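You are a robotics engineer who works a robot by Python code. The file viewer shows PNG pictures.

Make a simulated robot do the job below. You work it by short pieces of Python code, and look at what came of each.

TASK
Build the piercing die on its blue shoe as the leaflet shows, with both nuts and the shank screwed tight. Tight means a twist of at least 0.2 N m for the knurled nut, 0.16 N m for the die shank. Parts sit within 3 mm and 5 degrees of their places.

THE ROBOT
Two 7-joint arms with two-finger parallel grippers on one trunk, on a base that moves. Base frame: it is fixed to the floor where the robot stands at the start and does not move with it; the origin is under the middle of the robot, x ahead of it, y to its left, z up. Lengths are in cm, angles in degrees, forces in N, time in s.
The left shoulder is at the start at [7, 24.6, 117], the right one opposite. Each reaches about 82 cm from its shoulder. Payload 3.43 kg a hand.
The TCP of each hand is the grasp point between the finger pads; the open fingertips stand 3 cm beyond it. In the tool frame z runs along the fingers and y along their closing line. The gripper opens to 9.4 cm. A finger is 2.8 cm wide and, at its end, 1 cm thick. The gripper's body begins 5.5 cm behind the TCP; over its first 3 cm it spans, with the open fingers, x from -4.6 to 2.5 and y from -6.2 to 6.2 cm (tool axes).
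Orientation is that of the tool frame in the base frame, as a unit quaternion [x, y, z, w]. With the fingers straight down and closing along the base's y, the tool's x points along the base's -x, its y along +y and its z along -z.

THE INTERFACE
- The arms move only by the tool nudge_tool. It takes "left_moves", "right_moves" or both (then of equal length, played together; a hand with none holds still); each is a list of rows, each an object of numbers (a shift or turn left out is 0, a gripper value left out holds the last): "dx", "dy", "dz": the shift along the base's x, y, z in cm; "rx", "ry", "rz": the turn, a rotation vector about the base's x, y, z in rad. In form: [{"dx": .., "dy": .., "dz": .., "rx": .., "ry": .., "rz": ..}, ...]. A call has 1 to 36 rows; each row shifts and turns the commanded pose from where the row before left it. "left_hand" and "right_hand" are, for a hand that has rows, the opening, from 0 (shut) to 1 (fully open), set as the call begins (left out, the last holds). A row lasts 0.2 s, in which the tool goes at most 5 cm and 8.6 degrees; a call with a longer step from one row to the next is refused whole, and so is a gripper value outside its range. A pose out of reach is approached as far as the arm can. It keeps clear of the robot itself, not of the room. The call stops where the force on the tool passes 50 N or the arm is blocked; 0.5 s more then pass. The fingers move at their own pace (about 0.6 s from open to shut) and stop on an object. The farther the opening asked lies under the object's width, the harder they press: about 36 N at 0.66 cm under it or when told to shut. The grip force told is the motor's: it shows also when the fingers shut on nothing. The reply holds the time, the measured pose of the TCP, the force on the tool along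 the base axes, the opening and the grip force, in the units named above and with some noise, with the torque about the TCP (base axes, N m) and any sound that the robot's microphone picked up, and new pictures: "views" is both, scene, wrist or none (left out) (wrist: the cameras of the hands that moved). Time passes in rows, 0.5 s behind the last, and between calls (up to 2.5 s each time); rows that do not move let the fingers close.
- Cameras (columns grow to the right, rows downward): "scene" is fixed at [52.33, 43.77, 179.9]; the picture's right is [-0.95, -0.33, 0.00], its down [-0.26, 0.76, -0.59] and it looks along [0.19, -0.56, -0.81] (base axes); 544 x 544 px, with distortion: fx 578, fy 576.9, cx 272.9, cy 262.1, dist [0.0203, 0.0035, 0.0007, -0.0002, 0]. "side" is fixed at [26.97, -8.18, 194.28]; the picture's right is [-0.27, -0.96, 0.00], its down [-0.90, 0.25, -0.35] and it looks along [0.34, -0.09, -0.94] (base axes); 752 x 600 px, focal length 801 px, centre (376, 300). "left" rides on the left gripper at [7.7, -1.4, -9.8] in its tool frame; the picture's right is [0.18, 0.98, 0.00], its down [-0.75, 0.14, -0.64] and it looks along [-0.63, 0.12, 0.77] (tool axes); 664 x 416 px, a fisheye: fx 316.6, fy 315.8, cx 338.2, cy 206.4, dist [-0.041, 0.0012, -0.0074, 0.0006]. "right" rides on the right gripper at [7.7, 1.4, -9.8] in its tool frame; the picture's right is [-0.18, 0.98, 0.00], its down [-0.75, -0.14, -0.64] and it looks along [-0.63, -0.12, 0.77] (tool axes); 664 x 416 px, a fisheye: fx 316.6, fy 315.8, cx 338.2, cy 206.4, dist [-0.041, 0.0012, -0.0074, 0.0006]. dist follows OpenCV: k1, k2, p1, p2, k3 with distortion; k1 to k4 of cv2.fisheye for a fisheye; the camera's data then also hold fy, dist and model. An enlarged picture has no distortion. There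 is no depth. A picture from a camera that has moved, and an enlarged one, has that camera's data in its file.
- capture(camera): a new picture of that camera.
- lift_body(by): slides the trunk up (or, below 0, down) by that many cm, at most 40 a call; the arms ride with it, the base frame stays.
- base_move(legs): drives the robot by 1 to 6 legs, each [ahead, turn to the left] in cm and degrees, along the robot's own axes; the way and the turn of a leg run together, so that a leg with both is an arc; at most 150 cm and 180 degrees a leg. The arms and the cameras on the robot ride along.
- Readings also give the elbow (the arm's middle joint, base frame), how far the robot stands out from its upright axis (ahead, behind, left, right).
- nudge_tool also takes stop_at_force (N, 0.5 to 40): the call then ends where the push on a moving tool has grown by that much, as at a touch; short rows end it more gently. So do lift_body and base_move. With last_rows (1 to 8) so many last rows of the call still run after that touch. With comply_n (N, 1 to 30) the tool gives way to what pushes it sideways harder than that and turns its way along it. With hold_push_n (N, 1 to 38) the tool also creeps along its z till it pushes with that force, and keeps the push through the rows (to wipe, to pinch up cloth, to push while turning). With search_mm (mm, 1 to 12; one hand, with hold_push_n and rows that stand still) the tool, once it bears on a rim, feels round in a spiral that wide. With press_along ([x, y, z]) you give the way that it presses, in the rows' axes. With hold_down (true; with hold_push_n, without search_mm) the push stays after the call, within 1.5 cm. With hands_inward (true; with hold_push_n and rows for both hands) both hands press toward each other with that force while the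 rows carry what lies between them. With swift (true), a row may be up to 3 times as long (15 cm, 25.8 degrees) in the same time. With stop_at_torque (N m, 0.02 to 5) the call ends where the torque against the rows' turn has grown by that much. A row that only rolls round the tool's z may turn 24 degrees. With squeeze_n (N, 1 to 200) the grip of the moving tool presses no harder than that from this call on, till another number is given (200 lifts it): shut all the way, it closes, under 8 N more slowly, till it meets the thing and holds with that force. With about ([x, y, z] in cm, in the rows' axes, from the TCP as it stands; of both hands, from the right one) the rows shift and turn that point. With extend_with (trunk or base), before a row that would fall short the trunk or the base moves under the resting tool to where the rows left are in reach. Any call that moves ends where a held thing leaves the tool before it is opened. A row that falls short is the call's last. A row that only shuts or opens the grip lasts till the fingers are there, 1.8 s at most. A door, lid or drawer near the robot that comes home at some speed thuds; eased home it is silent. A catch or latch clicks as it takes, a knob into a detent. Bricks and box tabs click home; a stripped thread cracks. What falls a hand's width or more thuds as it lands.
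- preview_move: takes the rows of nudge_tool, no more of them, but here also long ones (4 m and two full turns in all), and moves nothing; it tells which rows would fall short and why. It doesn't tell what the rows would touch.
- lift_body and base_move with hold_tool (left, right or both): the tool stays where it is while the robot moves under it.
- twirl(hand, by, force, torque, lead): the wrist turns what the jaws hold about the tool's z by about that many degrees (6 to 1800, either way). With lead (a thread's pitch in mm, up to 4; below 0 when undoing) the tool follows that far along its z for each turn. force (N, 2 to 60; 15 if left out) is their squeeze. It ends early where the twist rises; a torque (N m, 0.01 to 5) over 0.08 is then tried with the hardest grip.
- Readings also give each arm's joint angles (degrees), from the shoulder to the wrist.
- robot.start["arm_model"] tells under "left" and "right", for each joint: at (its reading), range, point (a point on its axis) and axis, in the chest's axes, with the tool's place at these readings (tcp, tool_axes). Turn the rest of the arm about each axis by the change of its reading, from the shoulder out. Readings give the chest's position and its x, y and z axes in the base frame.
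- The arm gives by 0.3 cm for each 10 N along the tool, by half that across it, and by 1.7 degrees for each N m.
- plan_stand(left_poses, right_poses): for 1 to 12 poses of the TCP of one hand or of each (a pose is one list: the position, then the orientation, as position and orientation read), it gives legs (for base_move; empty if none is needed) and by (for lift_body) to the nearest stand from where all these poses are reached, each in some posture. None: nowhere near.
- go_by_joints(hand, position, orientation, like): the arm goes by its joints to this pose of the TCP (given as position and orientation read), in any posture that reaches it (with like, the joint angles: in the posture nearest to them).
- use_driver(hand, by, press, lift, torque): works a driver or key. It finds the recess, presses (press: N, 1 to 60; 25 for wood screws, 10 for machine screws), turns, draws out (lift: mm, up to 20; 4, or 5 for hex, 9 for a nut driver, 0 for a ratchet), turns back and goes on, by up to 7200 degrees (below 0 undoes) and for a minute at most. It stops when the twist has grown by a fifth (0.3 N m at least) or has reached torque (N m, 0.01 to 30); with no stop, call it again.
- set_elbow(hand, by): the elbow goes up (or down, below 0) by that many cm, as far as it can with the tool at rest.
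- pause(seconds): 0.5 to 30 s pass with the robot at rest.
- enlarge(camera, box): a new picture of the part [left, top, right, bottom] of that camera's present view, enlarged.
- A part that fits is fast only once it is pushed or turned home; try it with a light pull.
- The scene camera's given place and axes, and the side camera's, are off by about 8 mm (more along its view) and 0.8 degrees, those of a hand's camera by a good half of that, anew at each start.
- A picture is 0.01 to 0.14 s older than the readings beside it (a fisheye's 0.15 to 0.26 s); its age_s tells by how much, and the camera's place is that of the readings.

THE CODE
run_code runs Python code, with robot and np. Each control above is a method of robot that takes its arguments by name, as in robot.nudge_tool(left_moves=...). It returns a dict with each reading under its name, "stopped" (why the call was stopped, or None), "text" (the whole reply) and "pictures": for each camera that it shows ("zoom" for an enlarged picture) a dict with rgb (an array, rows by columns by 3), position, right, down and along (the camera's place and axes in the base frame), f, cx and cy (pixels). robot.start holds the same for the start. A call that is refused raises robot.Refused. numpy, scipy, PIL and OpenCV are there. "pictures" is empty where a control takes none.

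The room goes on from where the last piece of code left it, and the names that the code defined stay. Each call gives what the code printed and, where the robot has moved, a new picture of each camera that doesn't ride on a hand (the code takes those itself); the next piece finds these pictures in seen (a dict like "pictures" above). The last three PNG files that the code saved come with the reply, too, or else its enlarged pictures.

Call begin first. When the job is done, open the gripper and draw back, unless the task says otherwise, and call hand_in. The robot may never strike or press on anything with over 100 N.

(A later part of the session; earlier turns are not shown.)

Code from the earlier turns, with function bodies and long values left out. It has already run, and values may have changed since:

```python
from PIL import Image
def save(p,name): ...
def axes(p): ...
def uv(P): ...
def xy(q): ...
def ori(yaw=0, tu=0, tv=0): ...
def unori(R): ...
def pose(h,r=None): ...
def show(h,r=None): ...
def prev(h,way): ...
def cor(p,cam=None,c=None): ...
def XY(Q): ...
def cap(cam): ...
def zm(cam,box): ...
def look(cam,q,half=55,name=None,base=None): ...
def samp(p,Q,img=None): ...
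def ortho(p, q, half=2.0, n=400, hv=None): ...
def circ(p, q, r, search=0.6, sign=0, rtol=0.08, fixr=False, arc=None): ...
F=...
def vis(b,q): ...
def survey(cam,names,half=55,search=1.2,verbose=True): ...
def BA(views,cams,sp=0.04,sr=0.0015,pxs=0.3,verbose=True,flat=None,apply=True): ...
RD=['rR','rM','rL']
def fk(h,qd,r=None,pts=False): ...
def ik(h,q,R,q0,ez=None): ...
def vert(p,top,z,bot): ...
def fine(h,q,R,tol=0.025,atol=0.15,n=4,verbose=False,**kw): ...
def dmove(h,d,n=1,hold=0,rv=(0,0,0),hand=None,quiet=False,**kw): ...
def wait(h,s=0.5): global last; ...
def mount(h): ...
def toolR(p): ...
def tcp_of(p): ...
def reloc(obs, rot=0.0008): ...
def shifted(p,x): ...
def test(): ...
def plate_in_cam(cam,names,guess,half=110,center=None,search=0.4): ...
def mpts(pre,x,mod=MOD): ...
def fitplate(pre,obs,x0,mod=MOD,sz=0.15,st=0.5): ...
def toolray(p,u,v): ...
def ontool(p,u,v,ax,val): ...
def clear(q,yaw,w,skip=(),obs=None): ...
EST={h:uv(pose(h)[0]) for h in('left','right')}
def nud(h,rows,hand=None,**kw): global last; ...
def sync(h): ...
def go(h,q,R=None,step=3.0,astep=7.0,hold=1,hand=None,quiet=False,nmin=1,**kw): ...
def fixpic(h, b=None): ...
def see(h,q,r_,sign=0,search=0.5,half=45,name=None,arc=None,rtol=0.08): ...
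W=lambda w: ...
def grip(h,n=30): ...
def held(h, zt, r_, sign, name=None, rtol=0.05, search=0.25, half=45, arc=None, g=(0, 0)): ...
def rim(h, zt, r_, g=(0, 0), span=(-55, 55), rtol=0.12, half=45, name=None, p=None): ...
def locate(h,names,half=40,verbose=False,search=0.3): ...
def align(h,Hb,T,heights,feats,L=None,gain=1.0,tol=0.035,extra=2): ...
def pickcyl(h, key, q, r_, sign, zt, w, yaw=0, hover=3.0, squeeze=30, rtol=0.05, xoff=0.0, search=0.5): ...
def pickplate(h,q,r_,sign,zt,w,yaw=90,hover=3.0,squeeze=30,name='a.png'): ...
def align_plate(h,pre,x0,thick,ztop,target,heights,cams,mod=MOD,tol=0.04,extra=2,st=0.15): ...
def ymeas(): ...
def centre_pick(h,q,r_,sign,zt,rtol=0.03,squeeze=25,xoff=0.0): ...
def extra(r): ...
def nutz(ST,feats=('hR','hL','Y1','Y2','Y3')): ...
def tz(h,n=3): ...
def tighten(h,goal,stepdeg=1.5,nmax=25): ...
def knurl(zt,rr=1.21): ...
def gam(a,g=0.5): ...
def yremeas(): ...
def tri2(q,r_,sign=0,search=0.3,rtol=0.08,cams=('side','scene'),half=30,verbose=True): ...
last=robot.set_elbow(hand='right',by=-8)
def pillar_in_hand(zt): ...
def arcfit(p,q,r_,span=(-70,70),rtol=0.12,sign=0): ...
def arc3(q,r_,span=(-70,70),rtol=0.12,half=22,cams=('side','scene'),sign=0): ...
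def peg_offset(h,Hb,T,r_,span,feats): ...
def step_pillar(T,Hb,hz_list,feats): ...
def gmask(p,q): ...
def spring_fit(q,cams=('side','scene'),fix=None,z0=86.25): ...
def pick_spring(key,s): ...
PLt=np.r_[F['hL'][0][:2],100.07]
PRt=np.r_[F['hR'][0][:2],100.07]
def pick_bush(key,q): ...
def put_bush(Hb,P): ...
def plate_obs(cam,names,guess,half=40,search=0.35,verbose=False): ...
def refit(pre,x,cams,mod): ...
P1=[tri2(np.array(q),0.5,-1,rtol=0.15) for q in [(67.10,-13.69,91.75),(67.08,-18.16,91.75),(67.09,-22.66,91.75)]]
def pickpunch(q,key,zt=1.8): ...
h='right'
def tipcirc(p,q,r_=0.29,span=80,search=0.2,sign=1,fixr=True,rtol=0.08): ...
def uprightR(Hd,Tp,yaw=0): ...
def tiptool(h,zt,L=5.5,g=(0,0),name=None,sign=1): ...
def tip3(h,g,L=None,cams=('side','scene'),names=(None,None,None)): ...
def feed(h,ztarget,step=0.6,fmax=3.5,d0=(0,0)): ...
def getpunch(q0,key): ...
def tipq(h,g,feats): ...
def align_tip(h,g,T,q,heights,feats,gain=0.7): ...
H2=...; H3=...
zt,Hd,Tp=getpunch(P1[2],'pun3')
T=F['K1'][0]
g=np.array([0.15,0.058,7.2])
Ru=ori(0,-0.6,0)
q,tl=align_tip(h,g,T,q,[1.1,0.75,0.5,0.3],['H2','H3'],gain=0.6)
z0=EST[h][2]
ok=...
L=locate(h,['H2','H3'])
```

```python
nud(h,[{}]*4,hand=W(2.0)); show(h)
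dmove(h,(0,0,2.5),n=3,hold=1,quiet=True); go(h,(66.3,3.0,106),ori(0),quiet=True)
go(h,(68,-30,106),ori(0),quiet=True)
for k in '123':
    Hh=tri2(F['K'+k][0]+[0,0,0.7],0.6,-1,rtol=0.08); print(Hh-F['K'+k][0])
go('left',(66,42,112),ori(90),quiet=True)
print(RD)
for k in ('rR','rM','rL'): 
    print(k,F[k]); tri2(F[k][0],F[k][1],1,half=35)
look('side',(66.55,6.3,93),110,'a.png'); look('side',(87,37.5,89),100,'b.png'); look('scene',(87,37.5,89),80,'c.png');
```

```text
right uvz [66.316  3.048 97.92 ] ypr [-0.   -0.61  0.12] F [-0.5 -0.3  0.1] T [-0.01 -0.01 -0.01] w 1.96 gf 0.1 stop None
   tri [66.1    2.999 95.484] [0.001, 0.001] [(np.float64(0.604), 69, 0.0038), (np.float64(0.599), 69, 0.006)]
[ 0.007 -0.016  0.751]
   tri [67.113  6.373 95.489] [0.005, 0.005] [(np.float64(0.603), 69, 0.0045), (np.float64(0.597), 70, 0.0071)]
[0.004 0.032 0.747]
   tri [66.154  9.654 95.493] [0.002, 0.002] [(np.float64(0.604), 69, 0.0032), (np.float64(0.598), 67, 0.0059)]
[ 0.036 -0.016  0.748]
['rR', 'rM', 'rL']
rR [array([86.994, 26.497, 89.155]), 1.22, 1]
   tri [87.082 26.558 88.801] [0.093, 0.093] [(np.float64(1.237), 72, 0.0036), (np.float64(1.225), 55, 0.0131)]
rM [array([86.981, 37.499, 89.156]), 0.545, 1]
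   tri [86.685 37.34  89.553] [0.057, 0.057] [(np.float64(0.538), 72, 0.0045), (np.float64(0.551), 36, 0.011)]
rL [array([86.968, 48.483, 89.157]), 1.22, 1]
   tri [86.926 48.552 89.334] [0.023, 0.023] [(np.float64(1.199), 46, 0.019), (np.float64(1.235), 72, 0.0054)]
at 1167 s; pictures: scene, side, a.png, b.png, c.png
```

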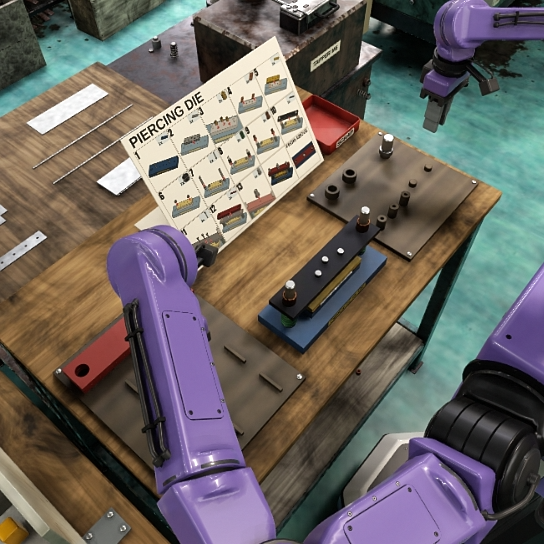

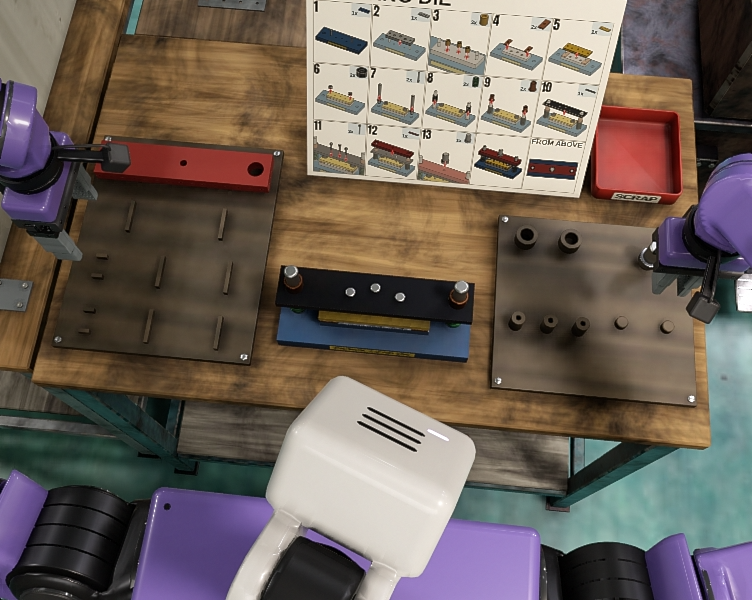

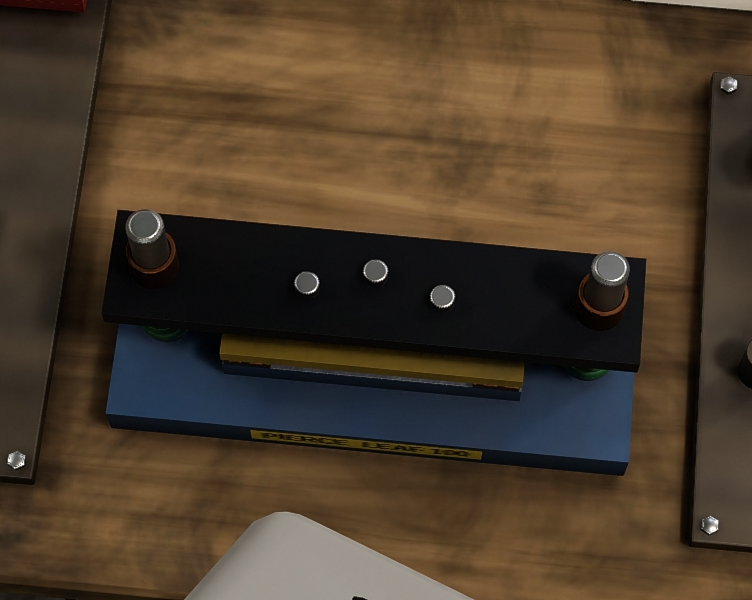

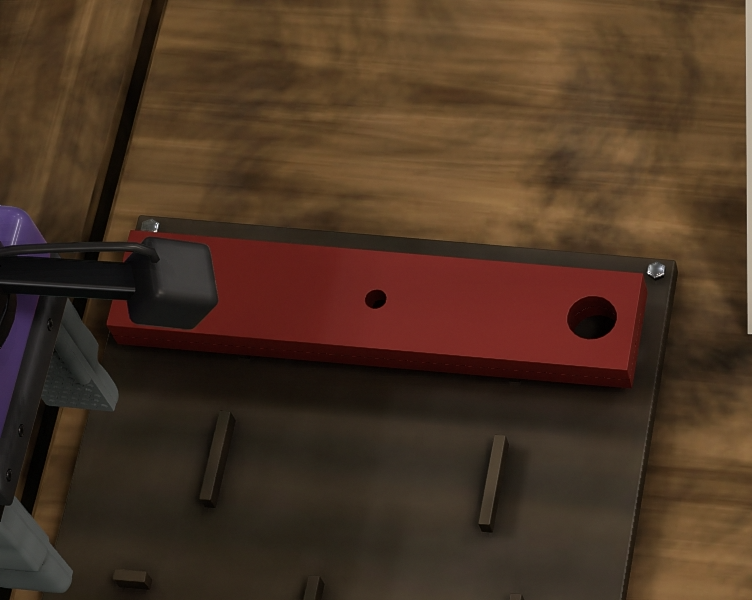

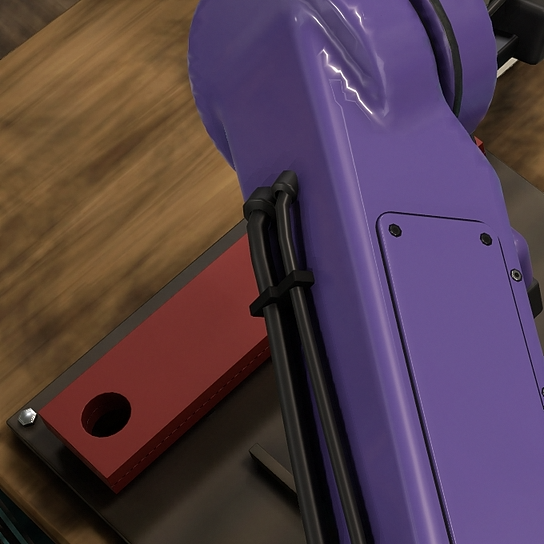

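```python
h='left'
go(h,(80,37.5,104),ori(90.07),hand=W(7.4),quiet=True); print(last['left_joint angles'],uv(last['left_elbow']))
q=F['rM'][0].copy()
r=go(h,q+[0,0,1.05+4.0],ori(90.07),hold=2,stop_at_force=8); print(last['left_joint angles'],uv(last['left_elbow']))
c=see(h,q,0.545,1,0.5); c2=see(h,F['rR'][0],1.24,1,0.4,half=60)
save(cap(h),'a.png')
```

```text
[123.8, 44.6, 48.8, 80.7, 87.5, 95.0, -93.1] [ 49.063  49.159 127.85 ]
left uvz [86.968 37.326 94.12 ] ypr [90.26 -0.03  0.16] F [ 0.5 -0.1  0.1] T [-0.02  0.    0.  ] w 7.38 gf 0.1 stop None
[103.5, 31.3, 52.4, 54.5, 92.6, 87.3, -99.7] [ 55.187  43.297 121.27 ]
   seen [86.979 37.585 89.156] r 0.545 n 72 res 0.0039 rel [-0.058  0.255 -5.035] tool [-0.247  0.049  5.036]
   not found
at 1175 s; pictures: scene, side, a.png
```

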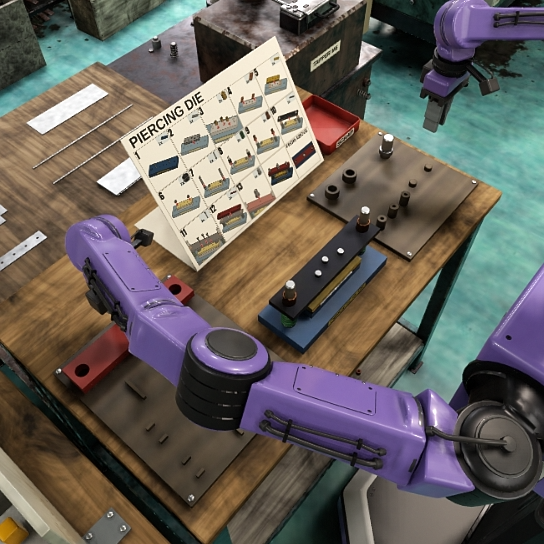

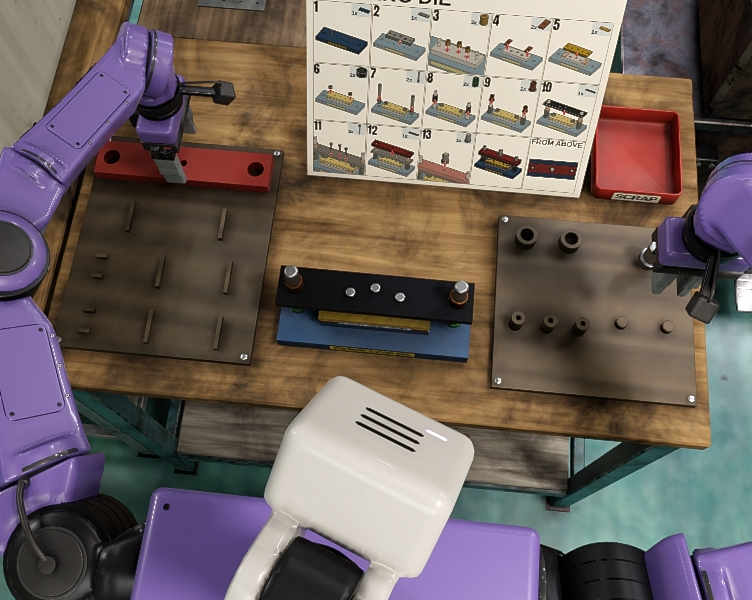

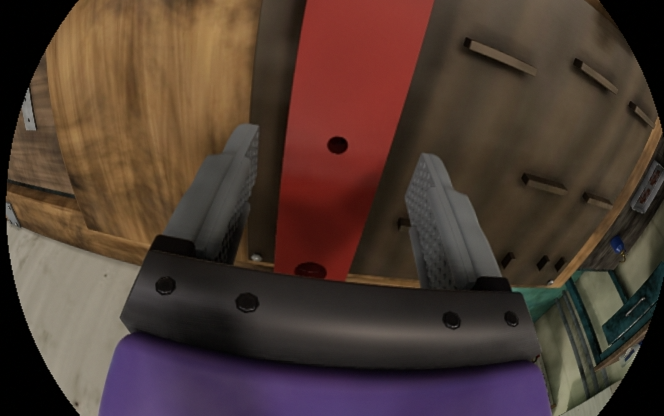

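```python
zt=1.0
for dz in (1.2,0.0):
    d=c['rel']+[0,0,zt+dz]
    r=dmove(h,d,n=int(np.ceil(np.linalg.norm(d)/0.5)),hold=2,stop_at_force=4); assert not r['stopped']
    c=see(h,q,0.545,1,0.4)
assert abs(c['tool'][1])<0.2 and abs(c['tool'][0])<0.25
grip(h,200); zt=c['tool'][2]
Hr=held(h,zt,0.545,1)
for i in range(4): dmove(h,(0,0,0.4),n=2,hold=2)
Hr=held(h,zt,0.545,1); save(cap(h),'a.png')
```

```text
left uvz [87.123 37.644 91.29 ] ypr [90.26  0.06  0.09] F [-0.4 -0.6 -0.7] T [-0.02 -0.01  0.02] w 7.38 gf 0.1 stop None
   seen [86.939 37.559 89.156] r 0.545 n 72 res 0.0044 rel [-0.14  -0.084 -2.213] tool [0.083 0.138 2.213]
left uvz [86.779 37.564 90.22 ] ypr [90.26  0.06  0.09] F [-0.9  0.7 -0.5] T [ 0.02  0.02 -0.01] w 7.38 gf 0.1 stop None
   seen [86.912 37.561 89.156] r 0.543 n 72 res 0.0043 rel [ 0.069 -0.017 -1.029] tool [ 0.018 -0.07   1.029]
left uvz [86.794 37.58  90.22 ] ypr [90.26 -0.03  0.16] F [ 2.3 -0.4  0. ] T [-0.02  0.07  0.07] w 5.59 gf 36.1 stop None
   held [ 0.039 -0.02   1.029] r 0.543 n 72 res 0.005
left uvz [86.915 37.627 90.28 ] ypr [90.26  0.1   0.35] F [ 1.3  0.3 -7.6] T [ 0.   -0.01  0.02] w 5.59 gf 36.0 stop None
left uvz [86.943 37.584 90.83 ] ypr [90.26 -0.06  0.32] F [-0.6 -0.4 -7.2] T [-0.    0.03  0.01] w 5.59 gf 35.8 stop None
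left uvz [86.882 37.657 91.41 ] ypr [90.26 -0.03  0.16] F [ 0.2  0.7 -7.6] T [-0.    0.01  0.  ] w 5.59 gf 36.1 stop None
left uvz [86.859 37.552 91.76 ] ypr [90.26  0.03  0.25] F [-0.9  0.8 -6.6] T [ 0.01  0.   -0.03] w 5.59 gf 35.7 stop None
   held [ 0.039 -0.022  1.029] r 0.545 n 72 res 0.0046
at 1184 s; pictures: scene, side, a.png
```

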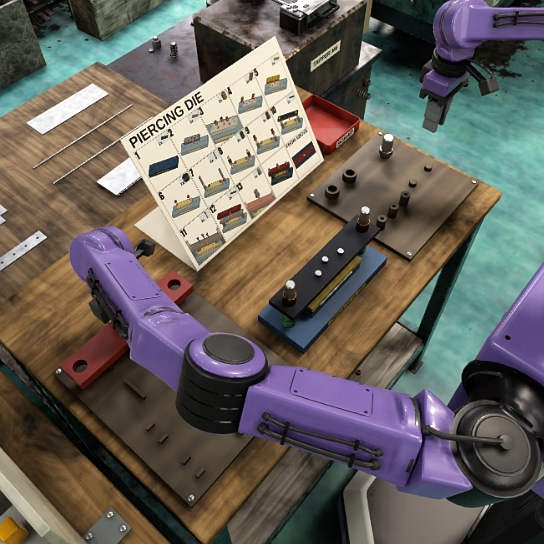

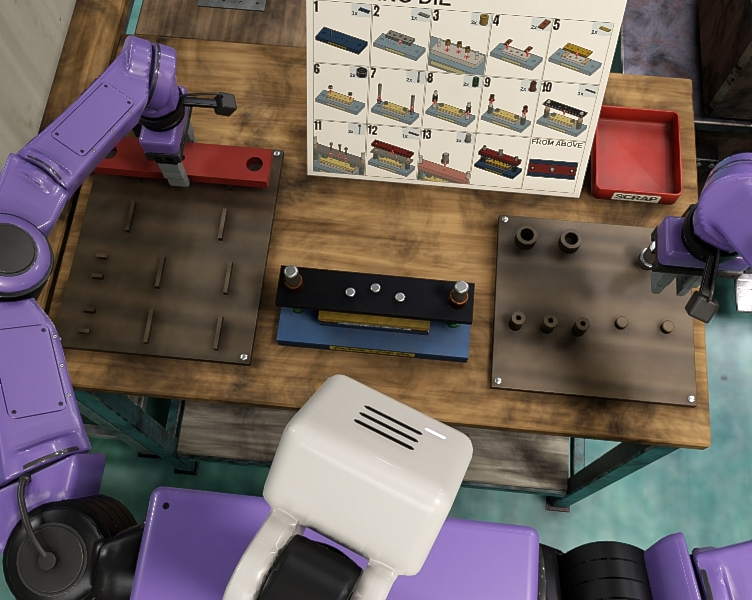

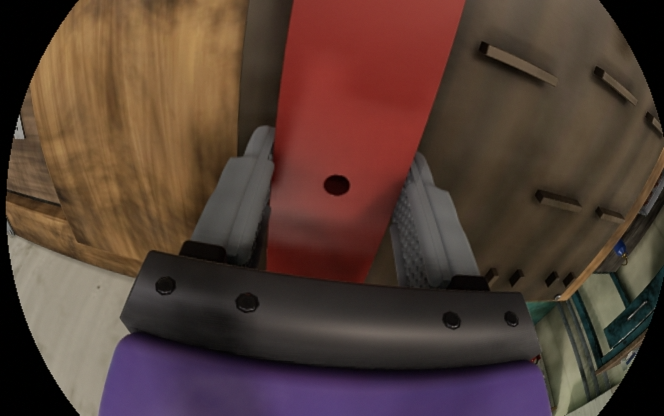

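```python
BT={}
for k,q in (('R',PRt),('L',PLt)):
    for cam in ('side','scene'):
        p=look(cam,(q[0],q[1],96.9),25); 
        d=uv(p['position'])-np.array([q[0],q[1],96.9]); a=np.degrees(np.arctan2(d[1],d[0]))
        c=circ(p,(q[0],q[1],96.92),1.2,0.15,-1,rtol=0.06,arc=(a-110,a+110)); print(k,cam,c and (c['q'],round(c['r'],3),c['n'],round(c['res'],4)))
go(h,(86,37.5,97),step=1.5,quiet=True); go(h,(68,37.5,106.5),step=2.5,quiet=True); go(h,(66.555,6.29,106.5),ori(90.07),step=2.5,quiet=True)
go(h,(66.555,6.29,104.6),step=1,hold=2,stop_at_force=4); print(last['left_joint angles'],uv(last['left_elbow']))
Hr=held(h,zt,0.545,1)
MODR={'R':(0,-10.99),'M':(0,0),'L':(0,10.99)}
F['rR'][1]=F['rL'][1]=1.237
x=np.array([66.555,6.29,104.6-zt,0,0,0]); g=mpts('r',x,MODR)
for cam in ('side','scene'): plate_obs(cam,['rR','rM','rL'],g,verbose=True)
look('side',(66.55,6.3,102),120,'a.png');
```

```text
R side (array([66.485, -4.695, 96.92 ]), np.float64(1.2), 70, 0.0019)
R scene (array([66.465, -4.578, 96.92 ]), np.float64(1.173), 71, 0.007)
L side (array([66.526, 17.252, 96.92 ]), np.float64(1.203), 72, 0.0024)
L scene (array([66.505, 17.342, 96.92 ]), np.float64(1.172), 68, 0.0066)
left uvz [ 66.574   6.226 104.73 ] ypr [90.01  0.31 -0.35] F [ 0.8 -0.4 -7.3] T [0.01 0.01 0.01] w 5.59 gf 36.1 stop None
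[121.6, 17.4, 67.4, 99.6, 92.0, 89.1, -43.7] [ 54.111  36.423 130.78 ]
   held [ 0.31  -0.071  1.029] r 0.528 n 62 res 0.004
    side rR (array([ 66.498,  -4.852, 103.571]), 1.237, 64, 0.0082) 
    side rM (array([ 66.526,   6.074, 103.571]), np.float64(0.525), 61, 0.0189) BAD
    side rL (array([ 66.628,  17.026, 103.571]), 1.237, 65, 0.0064) 
    scene rR (array([ 66.512,  -4.479, 103.571]), 1.237, 36, 0.0098) BAD
    scene rM (array([ 66.567,   6.361, 103.571]), np.float64(0.539), 71, 0.0062) 
    scene rL (array([ 66.424,  17.079, 103.571]), 1.237, 47, 0.014) BAD
at 1192 s; pictures: scene, side, a.png
```

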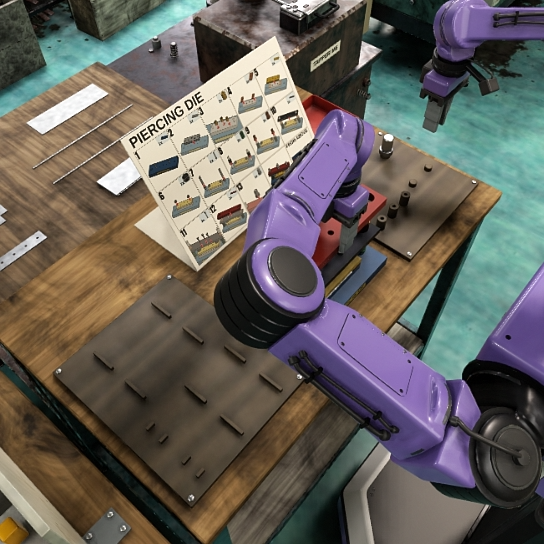

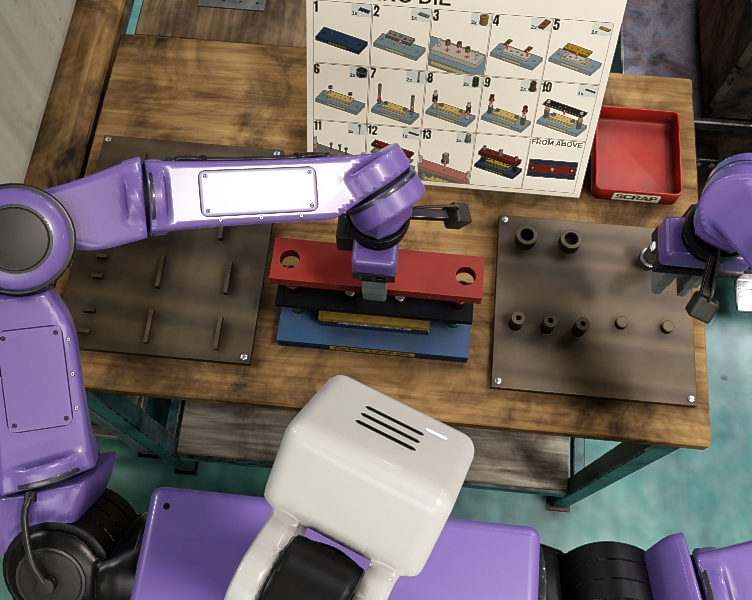

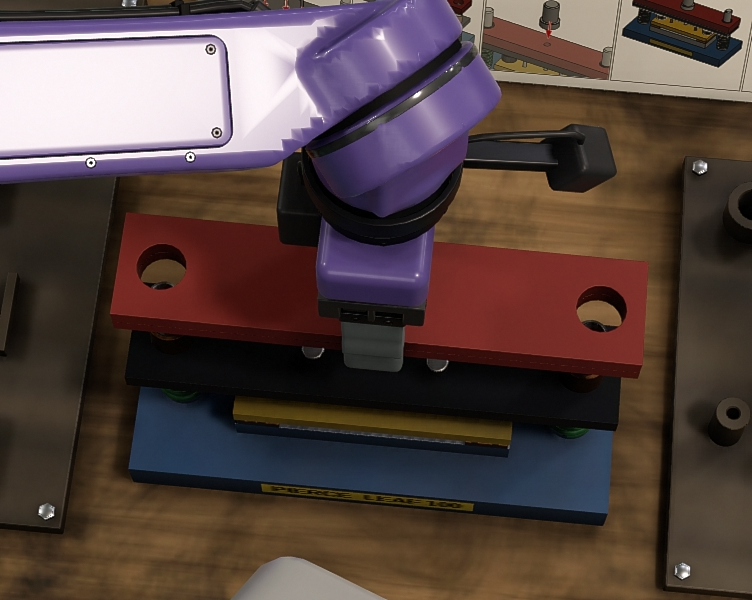

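```python
def rfit(x,verbose=False):
    g=mpts('r',x,MODR); ob=plate_obs('side',['rR','rL'],g,verbose=verbose)+plate_obs('scene',['rM'],g,verbose=verbose)
    return fitplate('r',ob,x,MODR,sz=0.3,st=0.15)
x=np.array([66.56,6.15,103.2,-0.3,0,0]); x=rfit(x); x=rfit(x)
Hr=held(h,1.4,0.545,1)
e=np.array([x[0]-66.555,x[1]-6.29,x[2]-1.9-100.07]); print(e)
d=np.array([-e[0],-e[1],0.4-e[2]]); r=dmove(h,d,n=2,hold=1,rv=(0,0,0.6*(0.07-x[3])),stop_at_force=4); x[:3]+=d
x=rfit(x); Hr=held(h,1.4,0.545,1)
```

```text
side rR (array([ 66.658,  -4.883, 103.2  ]), 1.237, 63, 0.0067) 
    side rL (array([ 66.79,  17.09, 103.2 ]), 1.237, 65, 0.0045) 
    scene rM (array([ 66.736,   6.101, 103.2  ]), np.float64(0.541), 70, 0.0051) 
fit u,v,z,yaw,tu,tv [ 66.728   6.103 103.196  -0.349  -0.014   0.   ] maxres 0.82
    side rR (array([ 66.661,  -4.882, 103.199]), 1.237, 63, 0.0067) 
    side rL (array([ 66.793,  17.088, 103.193]), 1.237, 63, 0.0057) 
    scene rM (array([ 66.74 ,   6.103, 103.196]), np.float64(0.541), 72, 0.0064) 
fit u,v,z,yaw,tu,tv [ 66.733   6.103 103.188  -0.352  -0.031   0.   ] maxres 0.88
   held [ 0.054 -0.029  1.4  ] r 0.544 n 72 res 0.0051
[ 0.178 -0.187  1.218]
left uvz [ 66.579   6.378 103.85 ] ypr [90.42  0.22 -0.29] F [-0.  -0.4 -7.2] T [0.   0.   0.01] w 5.59 gf 36.6 stop None
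    side rR (array([ 66.602,  -4.679, 102.376]), 1.237, 66, 0.0057) 
    side rL (array([ 66.536,  17.316, 102.364]), 1.237, 71, 0.0058) 
    scene rM (array([ 66.58 ,   6.239, 102.37 ]), np.float64(0.542), 71, 0.0059) 
fit u,v,z,yaw,tu,tv [ 66.529   6.314 102.469   0.164  -0.048   0.   ] maxres 0.76
   held [ 0.054 -0.027  1.4  ] r 0.544 n 72 res 0.0052
at 1193 s; pictures: scene, side, 2688_zoom.png, 2690_zoom.png, 2692_zoom.png
```

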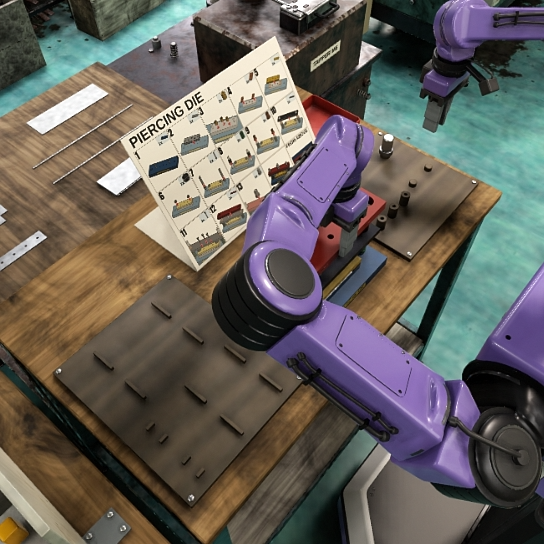

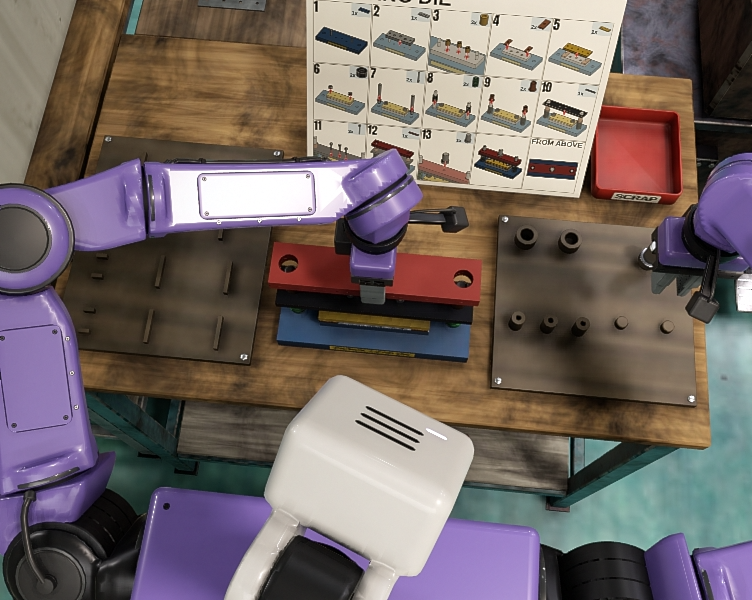

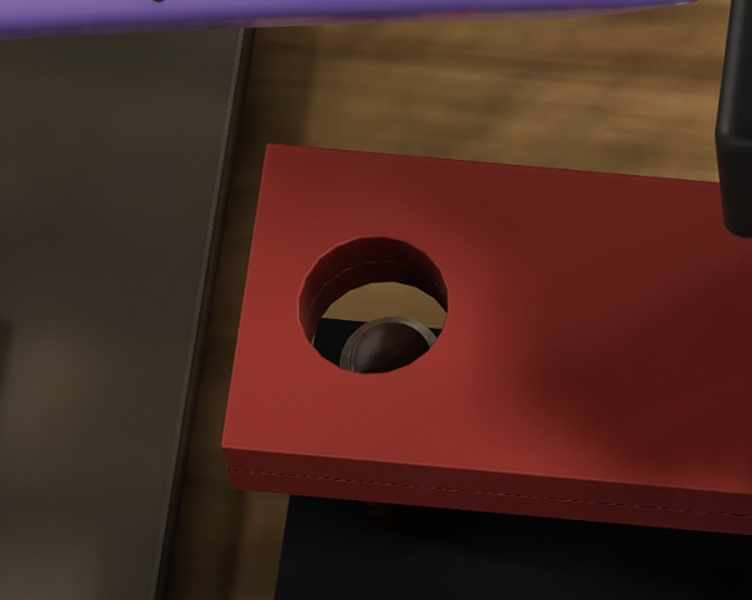

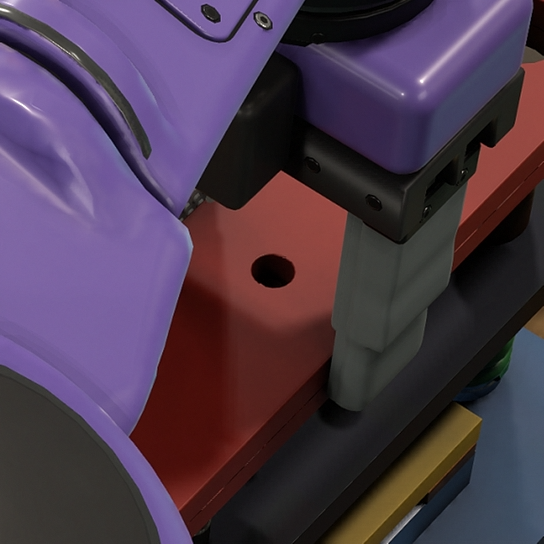

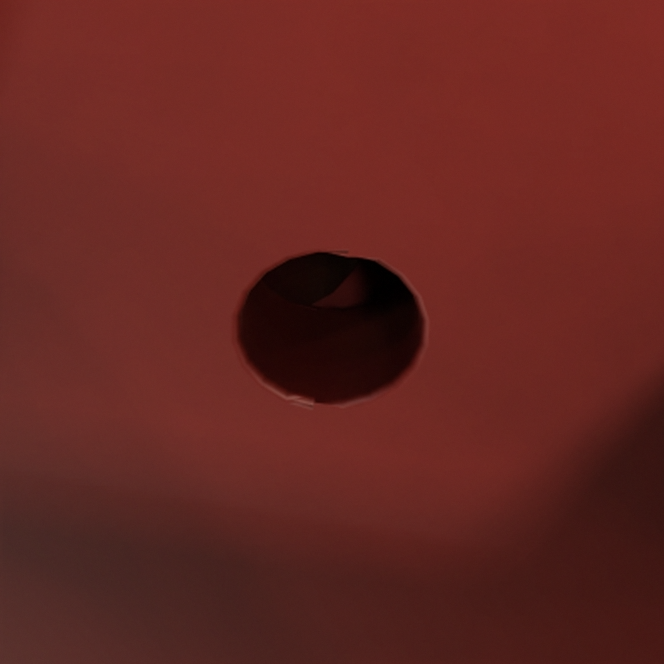

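```python
b=cap(h); t,Rt=tcp_of(b); qq=uv(t+Rt.apply([0.05,-0.03,1.4])); p=look(h,qq,25,None,b); Image.fromarray(gam(p['rgb'],0.4)).save('c.png')
for i in range(4):
    r=dmove(h,(0.01 if i==0 else 0,0,-0.8),n=3,hold=1,stop_at_force=4); x[2]-=0.8
    if r['stopped']: break
x=rfit(x); Hr=held(h,1.4,0.545,1)
look('side',(66.55,6.3,98),120,'a.png');
```

```text
left uvz [ 66.351   6.386 103.08 ] ypr [90.42  0.19 -0.13] F [ 0.   0.4 -7. ] T [-0.03 -0.   -0.03] w 5.59 gf 36.0 stop None
left uvz [ 66.453   6.372 102.18 ] ypr [90.42  0.22 -0.29] F [-0.2  1.  -6. ] T [0. 0. 0.] w 5.59 gf 35.8 stop None
left uvz [ 66.412   6.228 101.33 ] ypr [90.42  0.28 -0.19] F [ 0.2  0.2 -6.9] T [-0.03  0.01 -0.01] w 5.59 gf 36.2 stop None
left uvz [ 66.525   6.325 100.65 ] ypr [90.42  0.22 -0.29] F [ 0.1  0.4 -7. ] T [-0.05 -0.01 -0.03] w 5.59 gf 35.9 stop None
    side rR (array([66.49 , -4.678, 99.278]), 1.237, 72, 0.0062) 
    side rL (array([66.421, 17.282, 99.26 ]), 1.237, 63, 0.0048) 
    scene rM (array([66.464,  6.323, 99.269]), np.float64(0.541), 70, 0.0051) 
fit u,v,z,yaw,tu,tv [66.474  6.303 99.229  0.173 -0.069  0.   ] maxres 0.85
   held [ 0.055 -0.027  1.4  ] r 0.544 n 72 res 0.0058
at 1197 s; pictures: scene, side, c.png, a.png
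```

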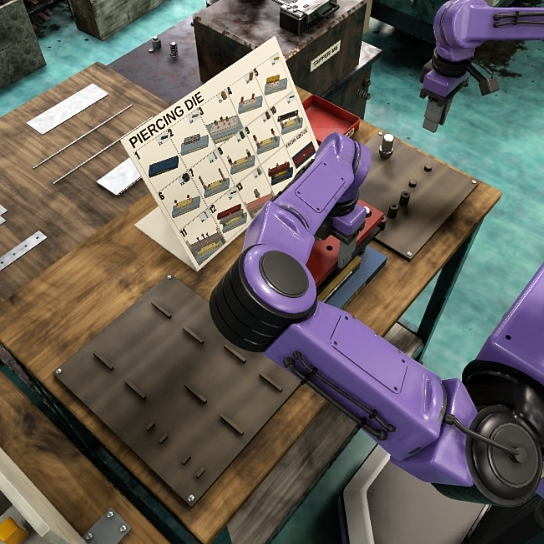

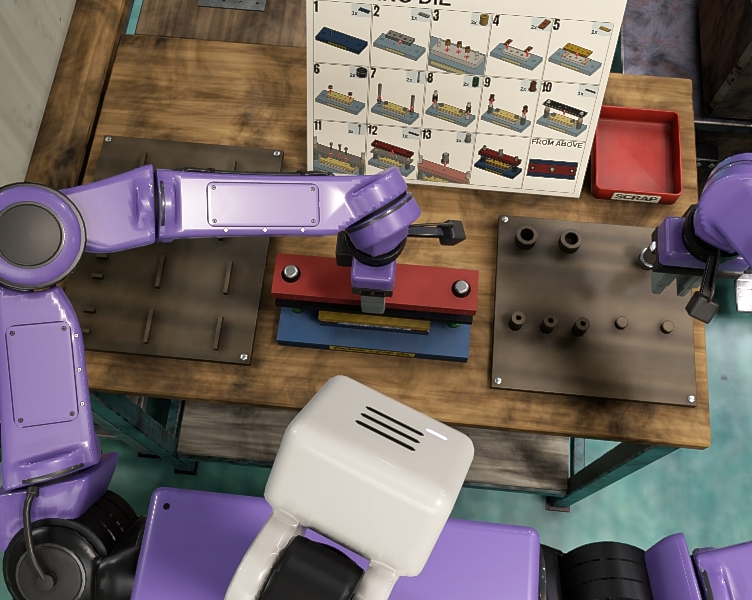

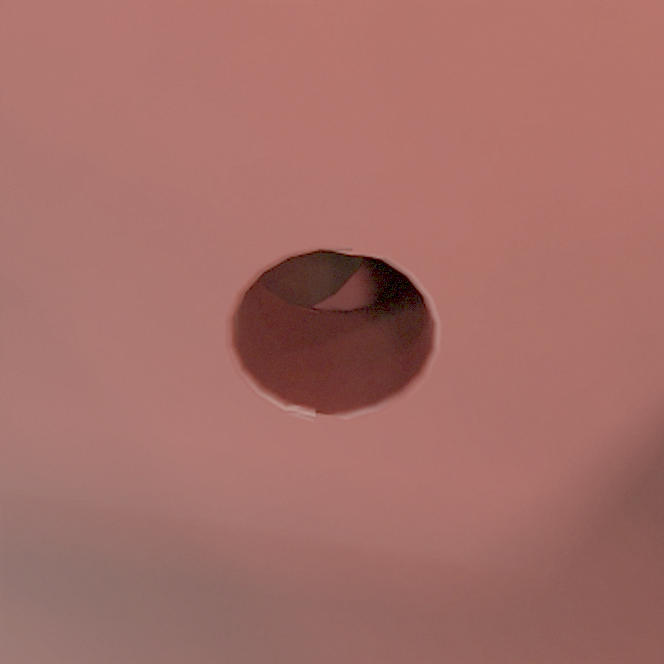

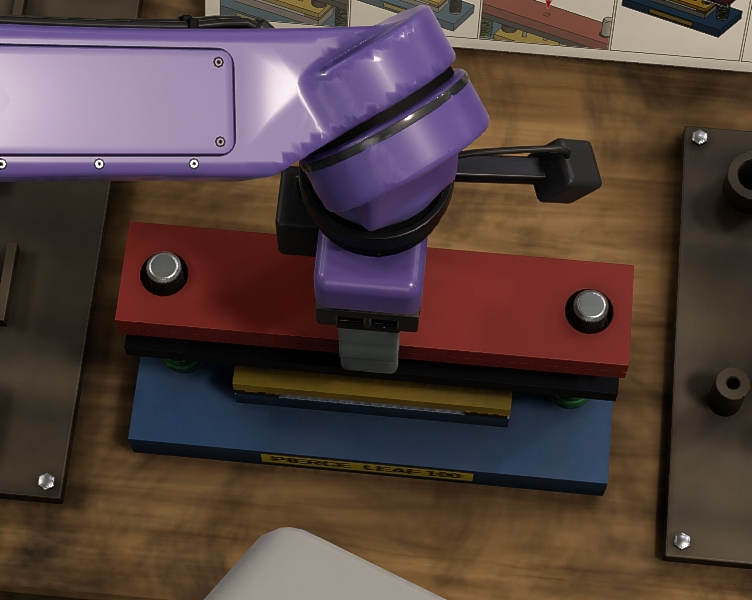

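```python
d=np.array([0.06,-0.005,-0.3]); r=dmove(h,d,n=2,hold=2,rv=(0,0,-0.06),stop_at_force=4); x[:3]+=d
x=rfit(x)
```

```text
left uvz [ 66.388   6.347 100.26 ] ypr [90.42  0.22 -0.29] F [ 0.4 -0.  -7. ] T [ 0.01  0.   -0.01] w 5.59 gf 35.3 stop None
    side rR (array([66.449, -4.611, 98.942]), 1.237, 58, 0.0064) 
    side rL (array([66.386, 17.347, 98.916]), 1.237, 56, 0.0058) 
    scene rM (array([66.432,  6.406, 98.929]), np.float64(0.542), 71, 0.0037) 
fit u,v,z,yaw,tu,tv [66.445  6.37  98.866  0.158 -0.085  0.   ] maxres 0.96
at 1198 s; pictures: scene, side, 2712_zoom.png, 2713_zoom.png, 2715_zoom.png
```

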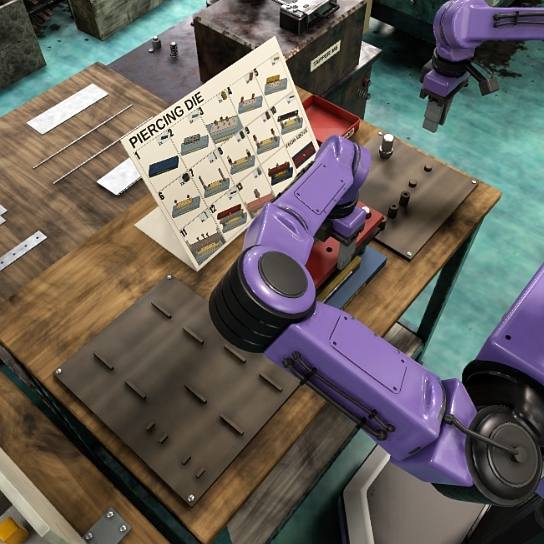

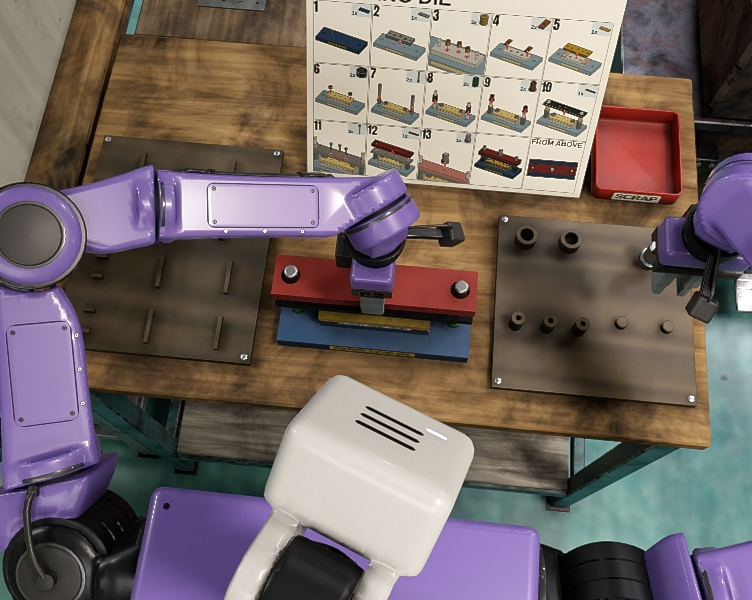

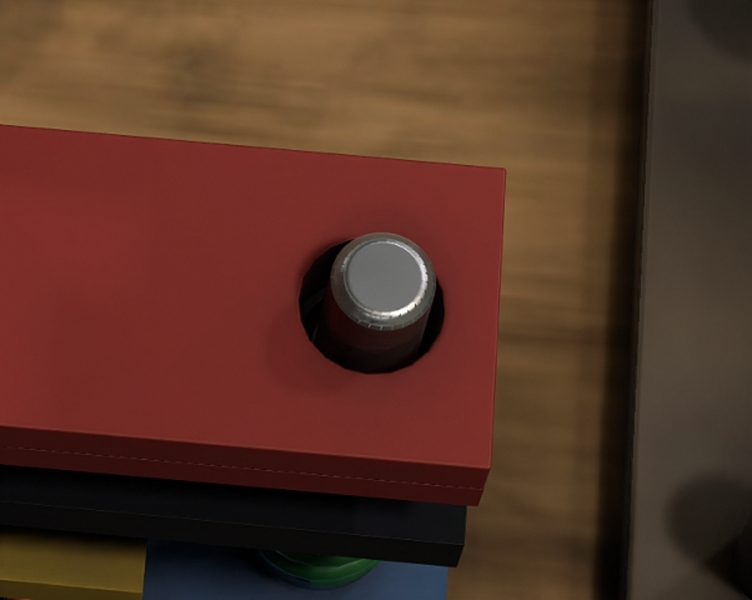

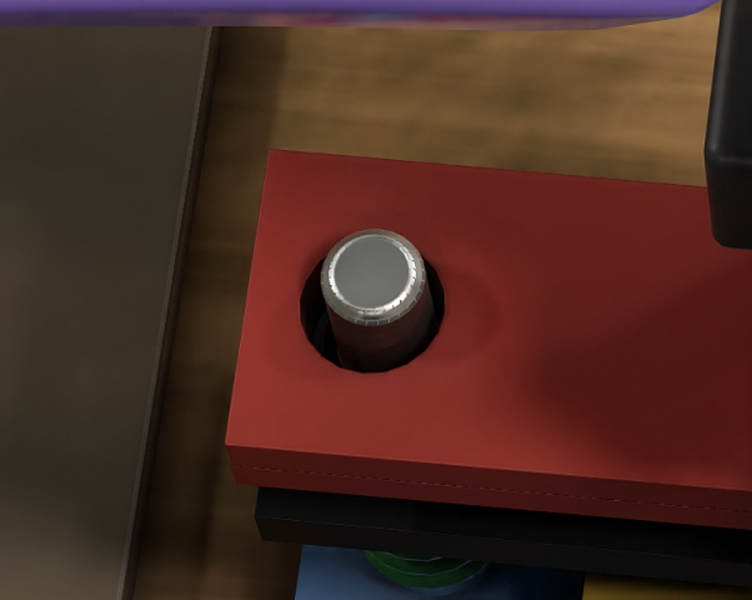

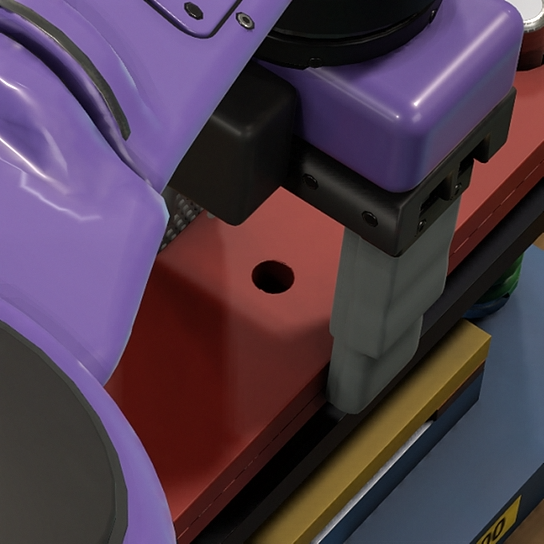

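```python
d=np.array([0.08,-0.05,-0.02]); r=dmove(h,d,n=2,hold=2,rv=(0,0,-0.04),stop_at_force=4); x[:3]+=d
x=rfit(x)
```

```text
left uvz [ 66.449   6.328 100.21 ] ypr [90.26  0.12 -0.22] F [-0.3  0.1 -6.7] T [-0.04  0.04 -0.09] w 5.59 gf 36.2 stop None
    side rR (array([66.541, -4.664, 98.862]), 1.237, 58, 0.0065) 
    side rL (array([66.508, 17.3  , 98.83 ]), 1.237, 56, 0.0057) 
    scene rM (array([66.523,  6.342, 98.846]), np.float64(0.542), 71, 0.0045) 
fit u,v,z,yaw,tu,tv [66.54   6.32  98.806  0.078 -0.101  0.   ] maxres 0.61
at 1200 s; pictures: scene, side, 2719_zoom.png, 2720_zoom.png, 2722_zoom.png
```

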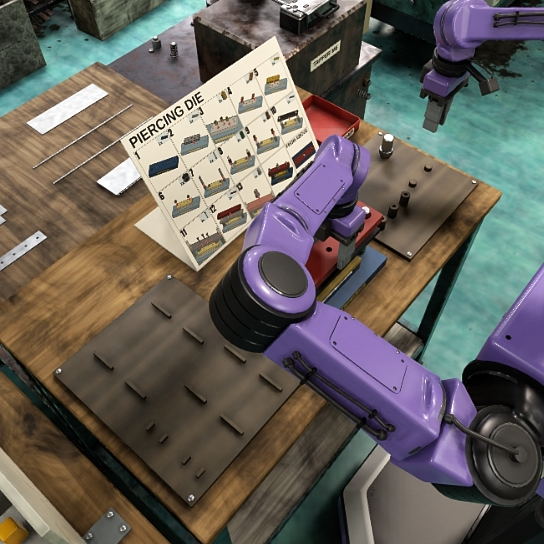

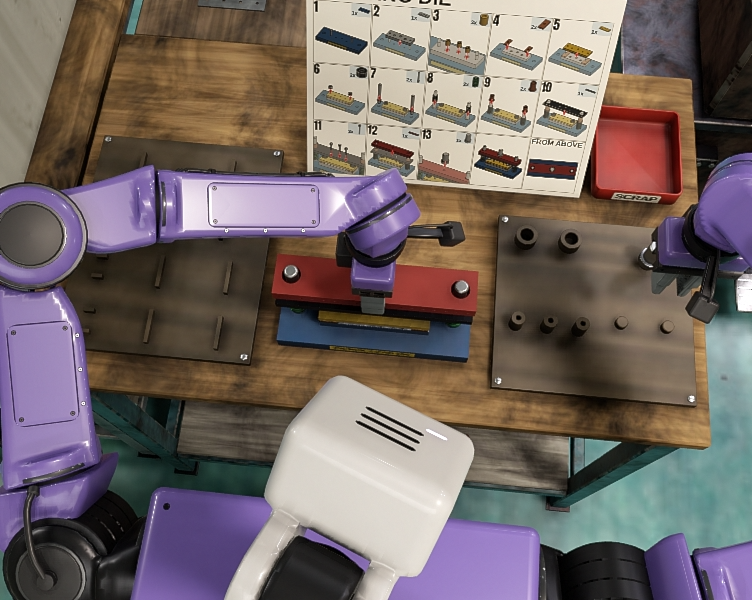

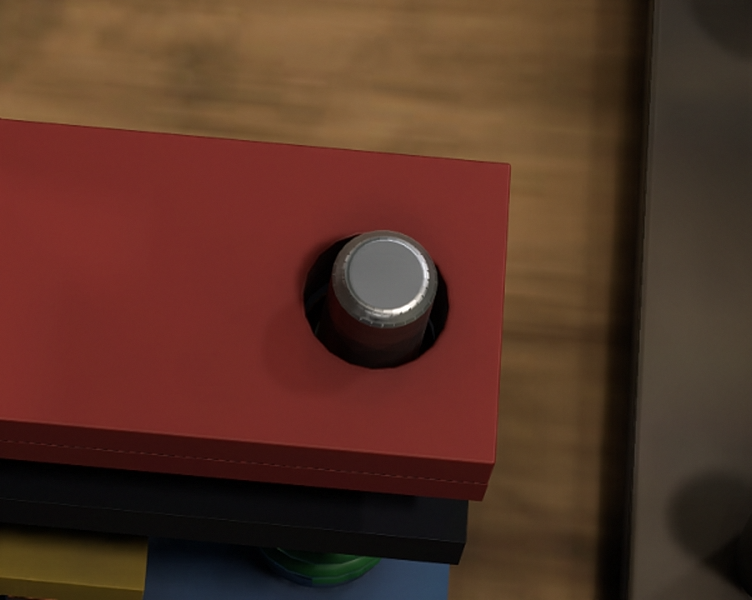

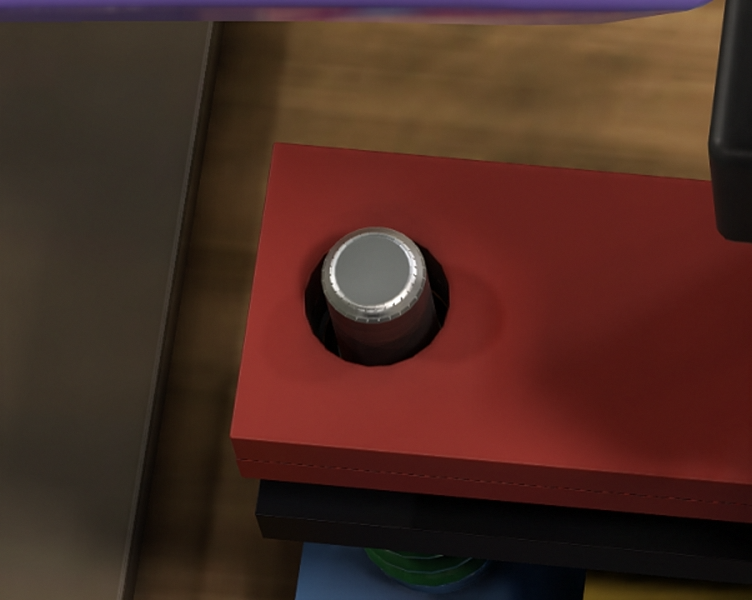

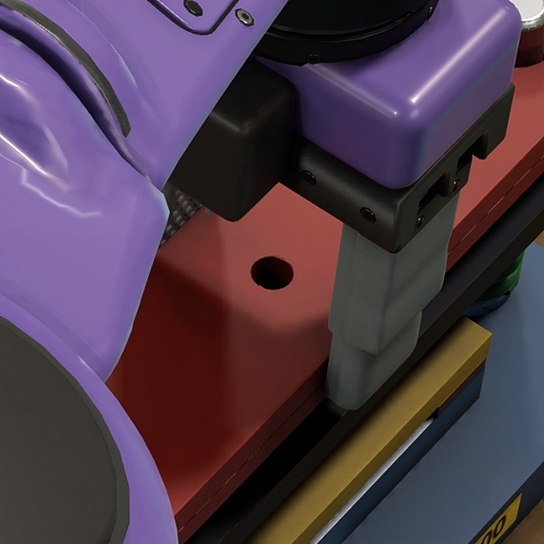

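```python
for i in range(6):
    r=dmove(h,(0.015 if i<2 else 0,0,-0.17),n=2,hold=2,stop_at_force=5); x[2]-=0.17
    if r['stopped'] or r['left_contact_force'][2]>-2: break
x[2]=uv(pose(h)[0])[2]-1.4; x=rfit(x)
```

```text
left uvz [ 66.449   6.382 100.   ] ypr [90.26  0.19 -0.13] F [-0.7  0.2 -7. ] T [ 0.    0.05 -0.13] w 5.59 gf 36.0 stop None
left uvz [66.636  6.315 99.9  ] ypr [90.1   0.03 -0.16] F [-2.1 -0.4 -6.7] T [-0.06  0.1  -0.16] w 5.59 gf 36.5 stop None
left uvz [66.499  6.476 99.66 ] ypr [90.26  0.03 -0.16] F [-0.6  0.2 -5.7] T [-0.07 -0.01 -0.11] w 5.59 gf 35.6 stop None
left uvz [66.574  6.365 99.54 ] ypr [90.1   0.19 -0.13] F [-1.1 -0.2 -6.6] T [-0.05  0.04 -0.18] w 5.59 gf 36.1 stop None
left uvz [66.602  6.291 99.36 ] ypr [90.01  0.22 -0.29] F [-1.5  0.3 -6.9] T [-0.03  0.08 -0.16] w 5.59 gf 35.9 stop None
left uvz [66.589  6.436 99.1  ] ypr [90.17  0.28 -0.19] F [-0.2  0.2 -6. ] T [-0.04  0.07 -0.15] w 5.59 gf 36.2 stop None
    side rR (array([66.531, -4.637, 97.719]), 1.237, 54, 0.0069) 
    side rL (array([66.546, 17.321, 97.681]), 1.237, 52, 0.0065) 
    scene rM (array([66.55 ,  6.383, 97.7  ]), np.float64(0.54), 71, 0.0059) 
fit u,v,z,yaw,tu,tv [66.568  6.344 97.632 -0.046 -0.115  0.   ] maxres 0.74
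at 1206 s; pictures: scene, side, 2731_zoom.png, 2732_zoom.png, 2734_zoom.png
```

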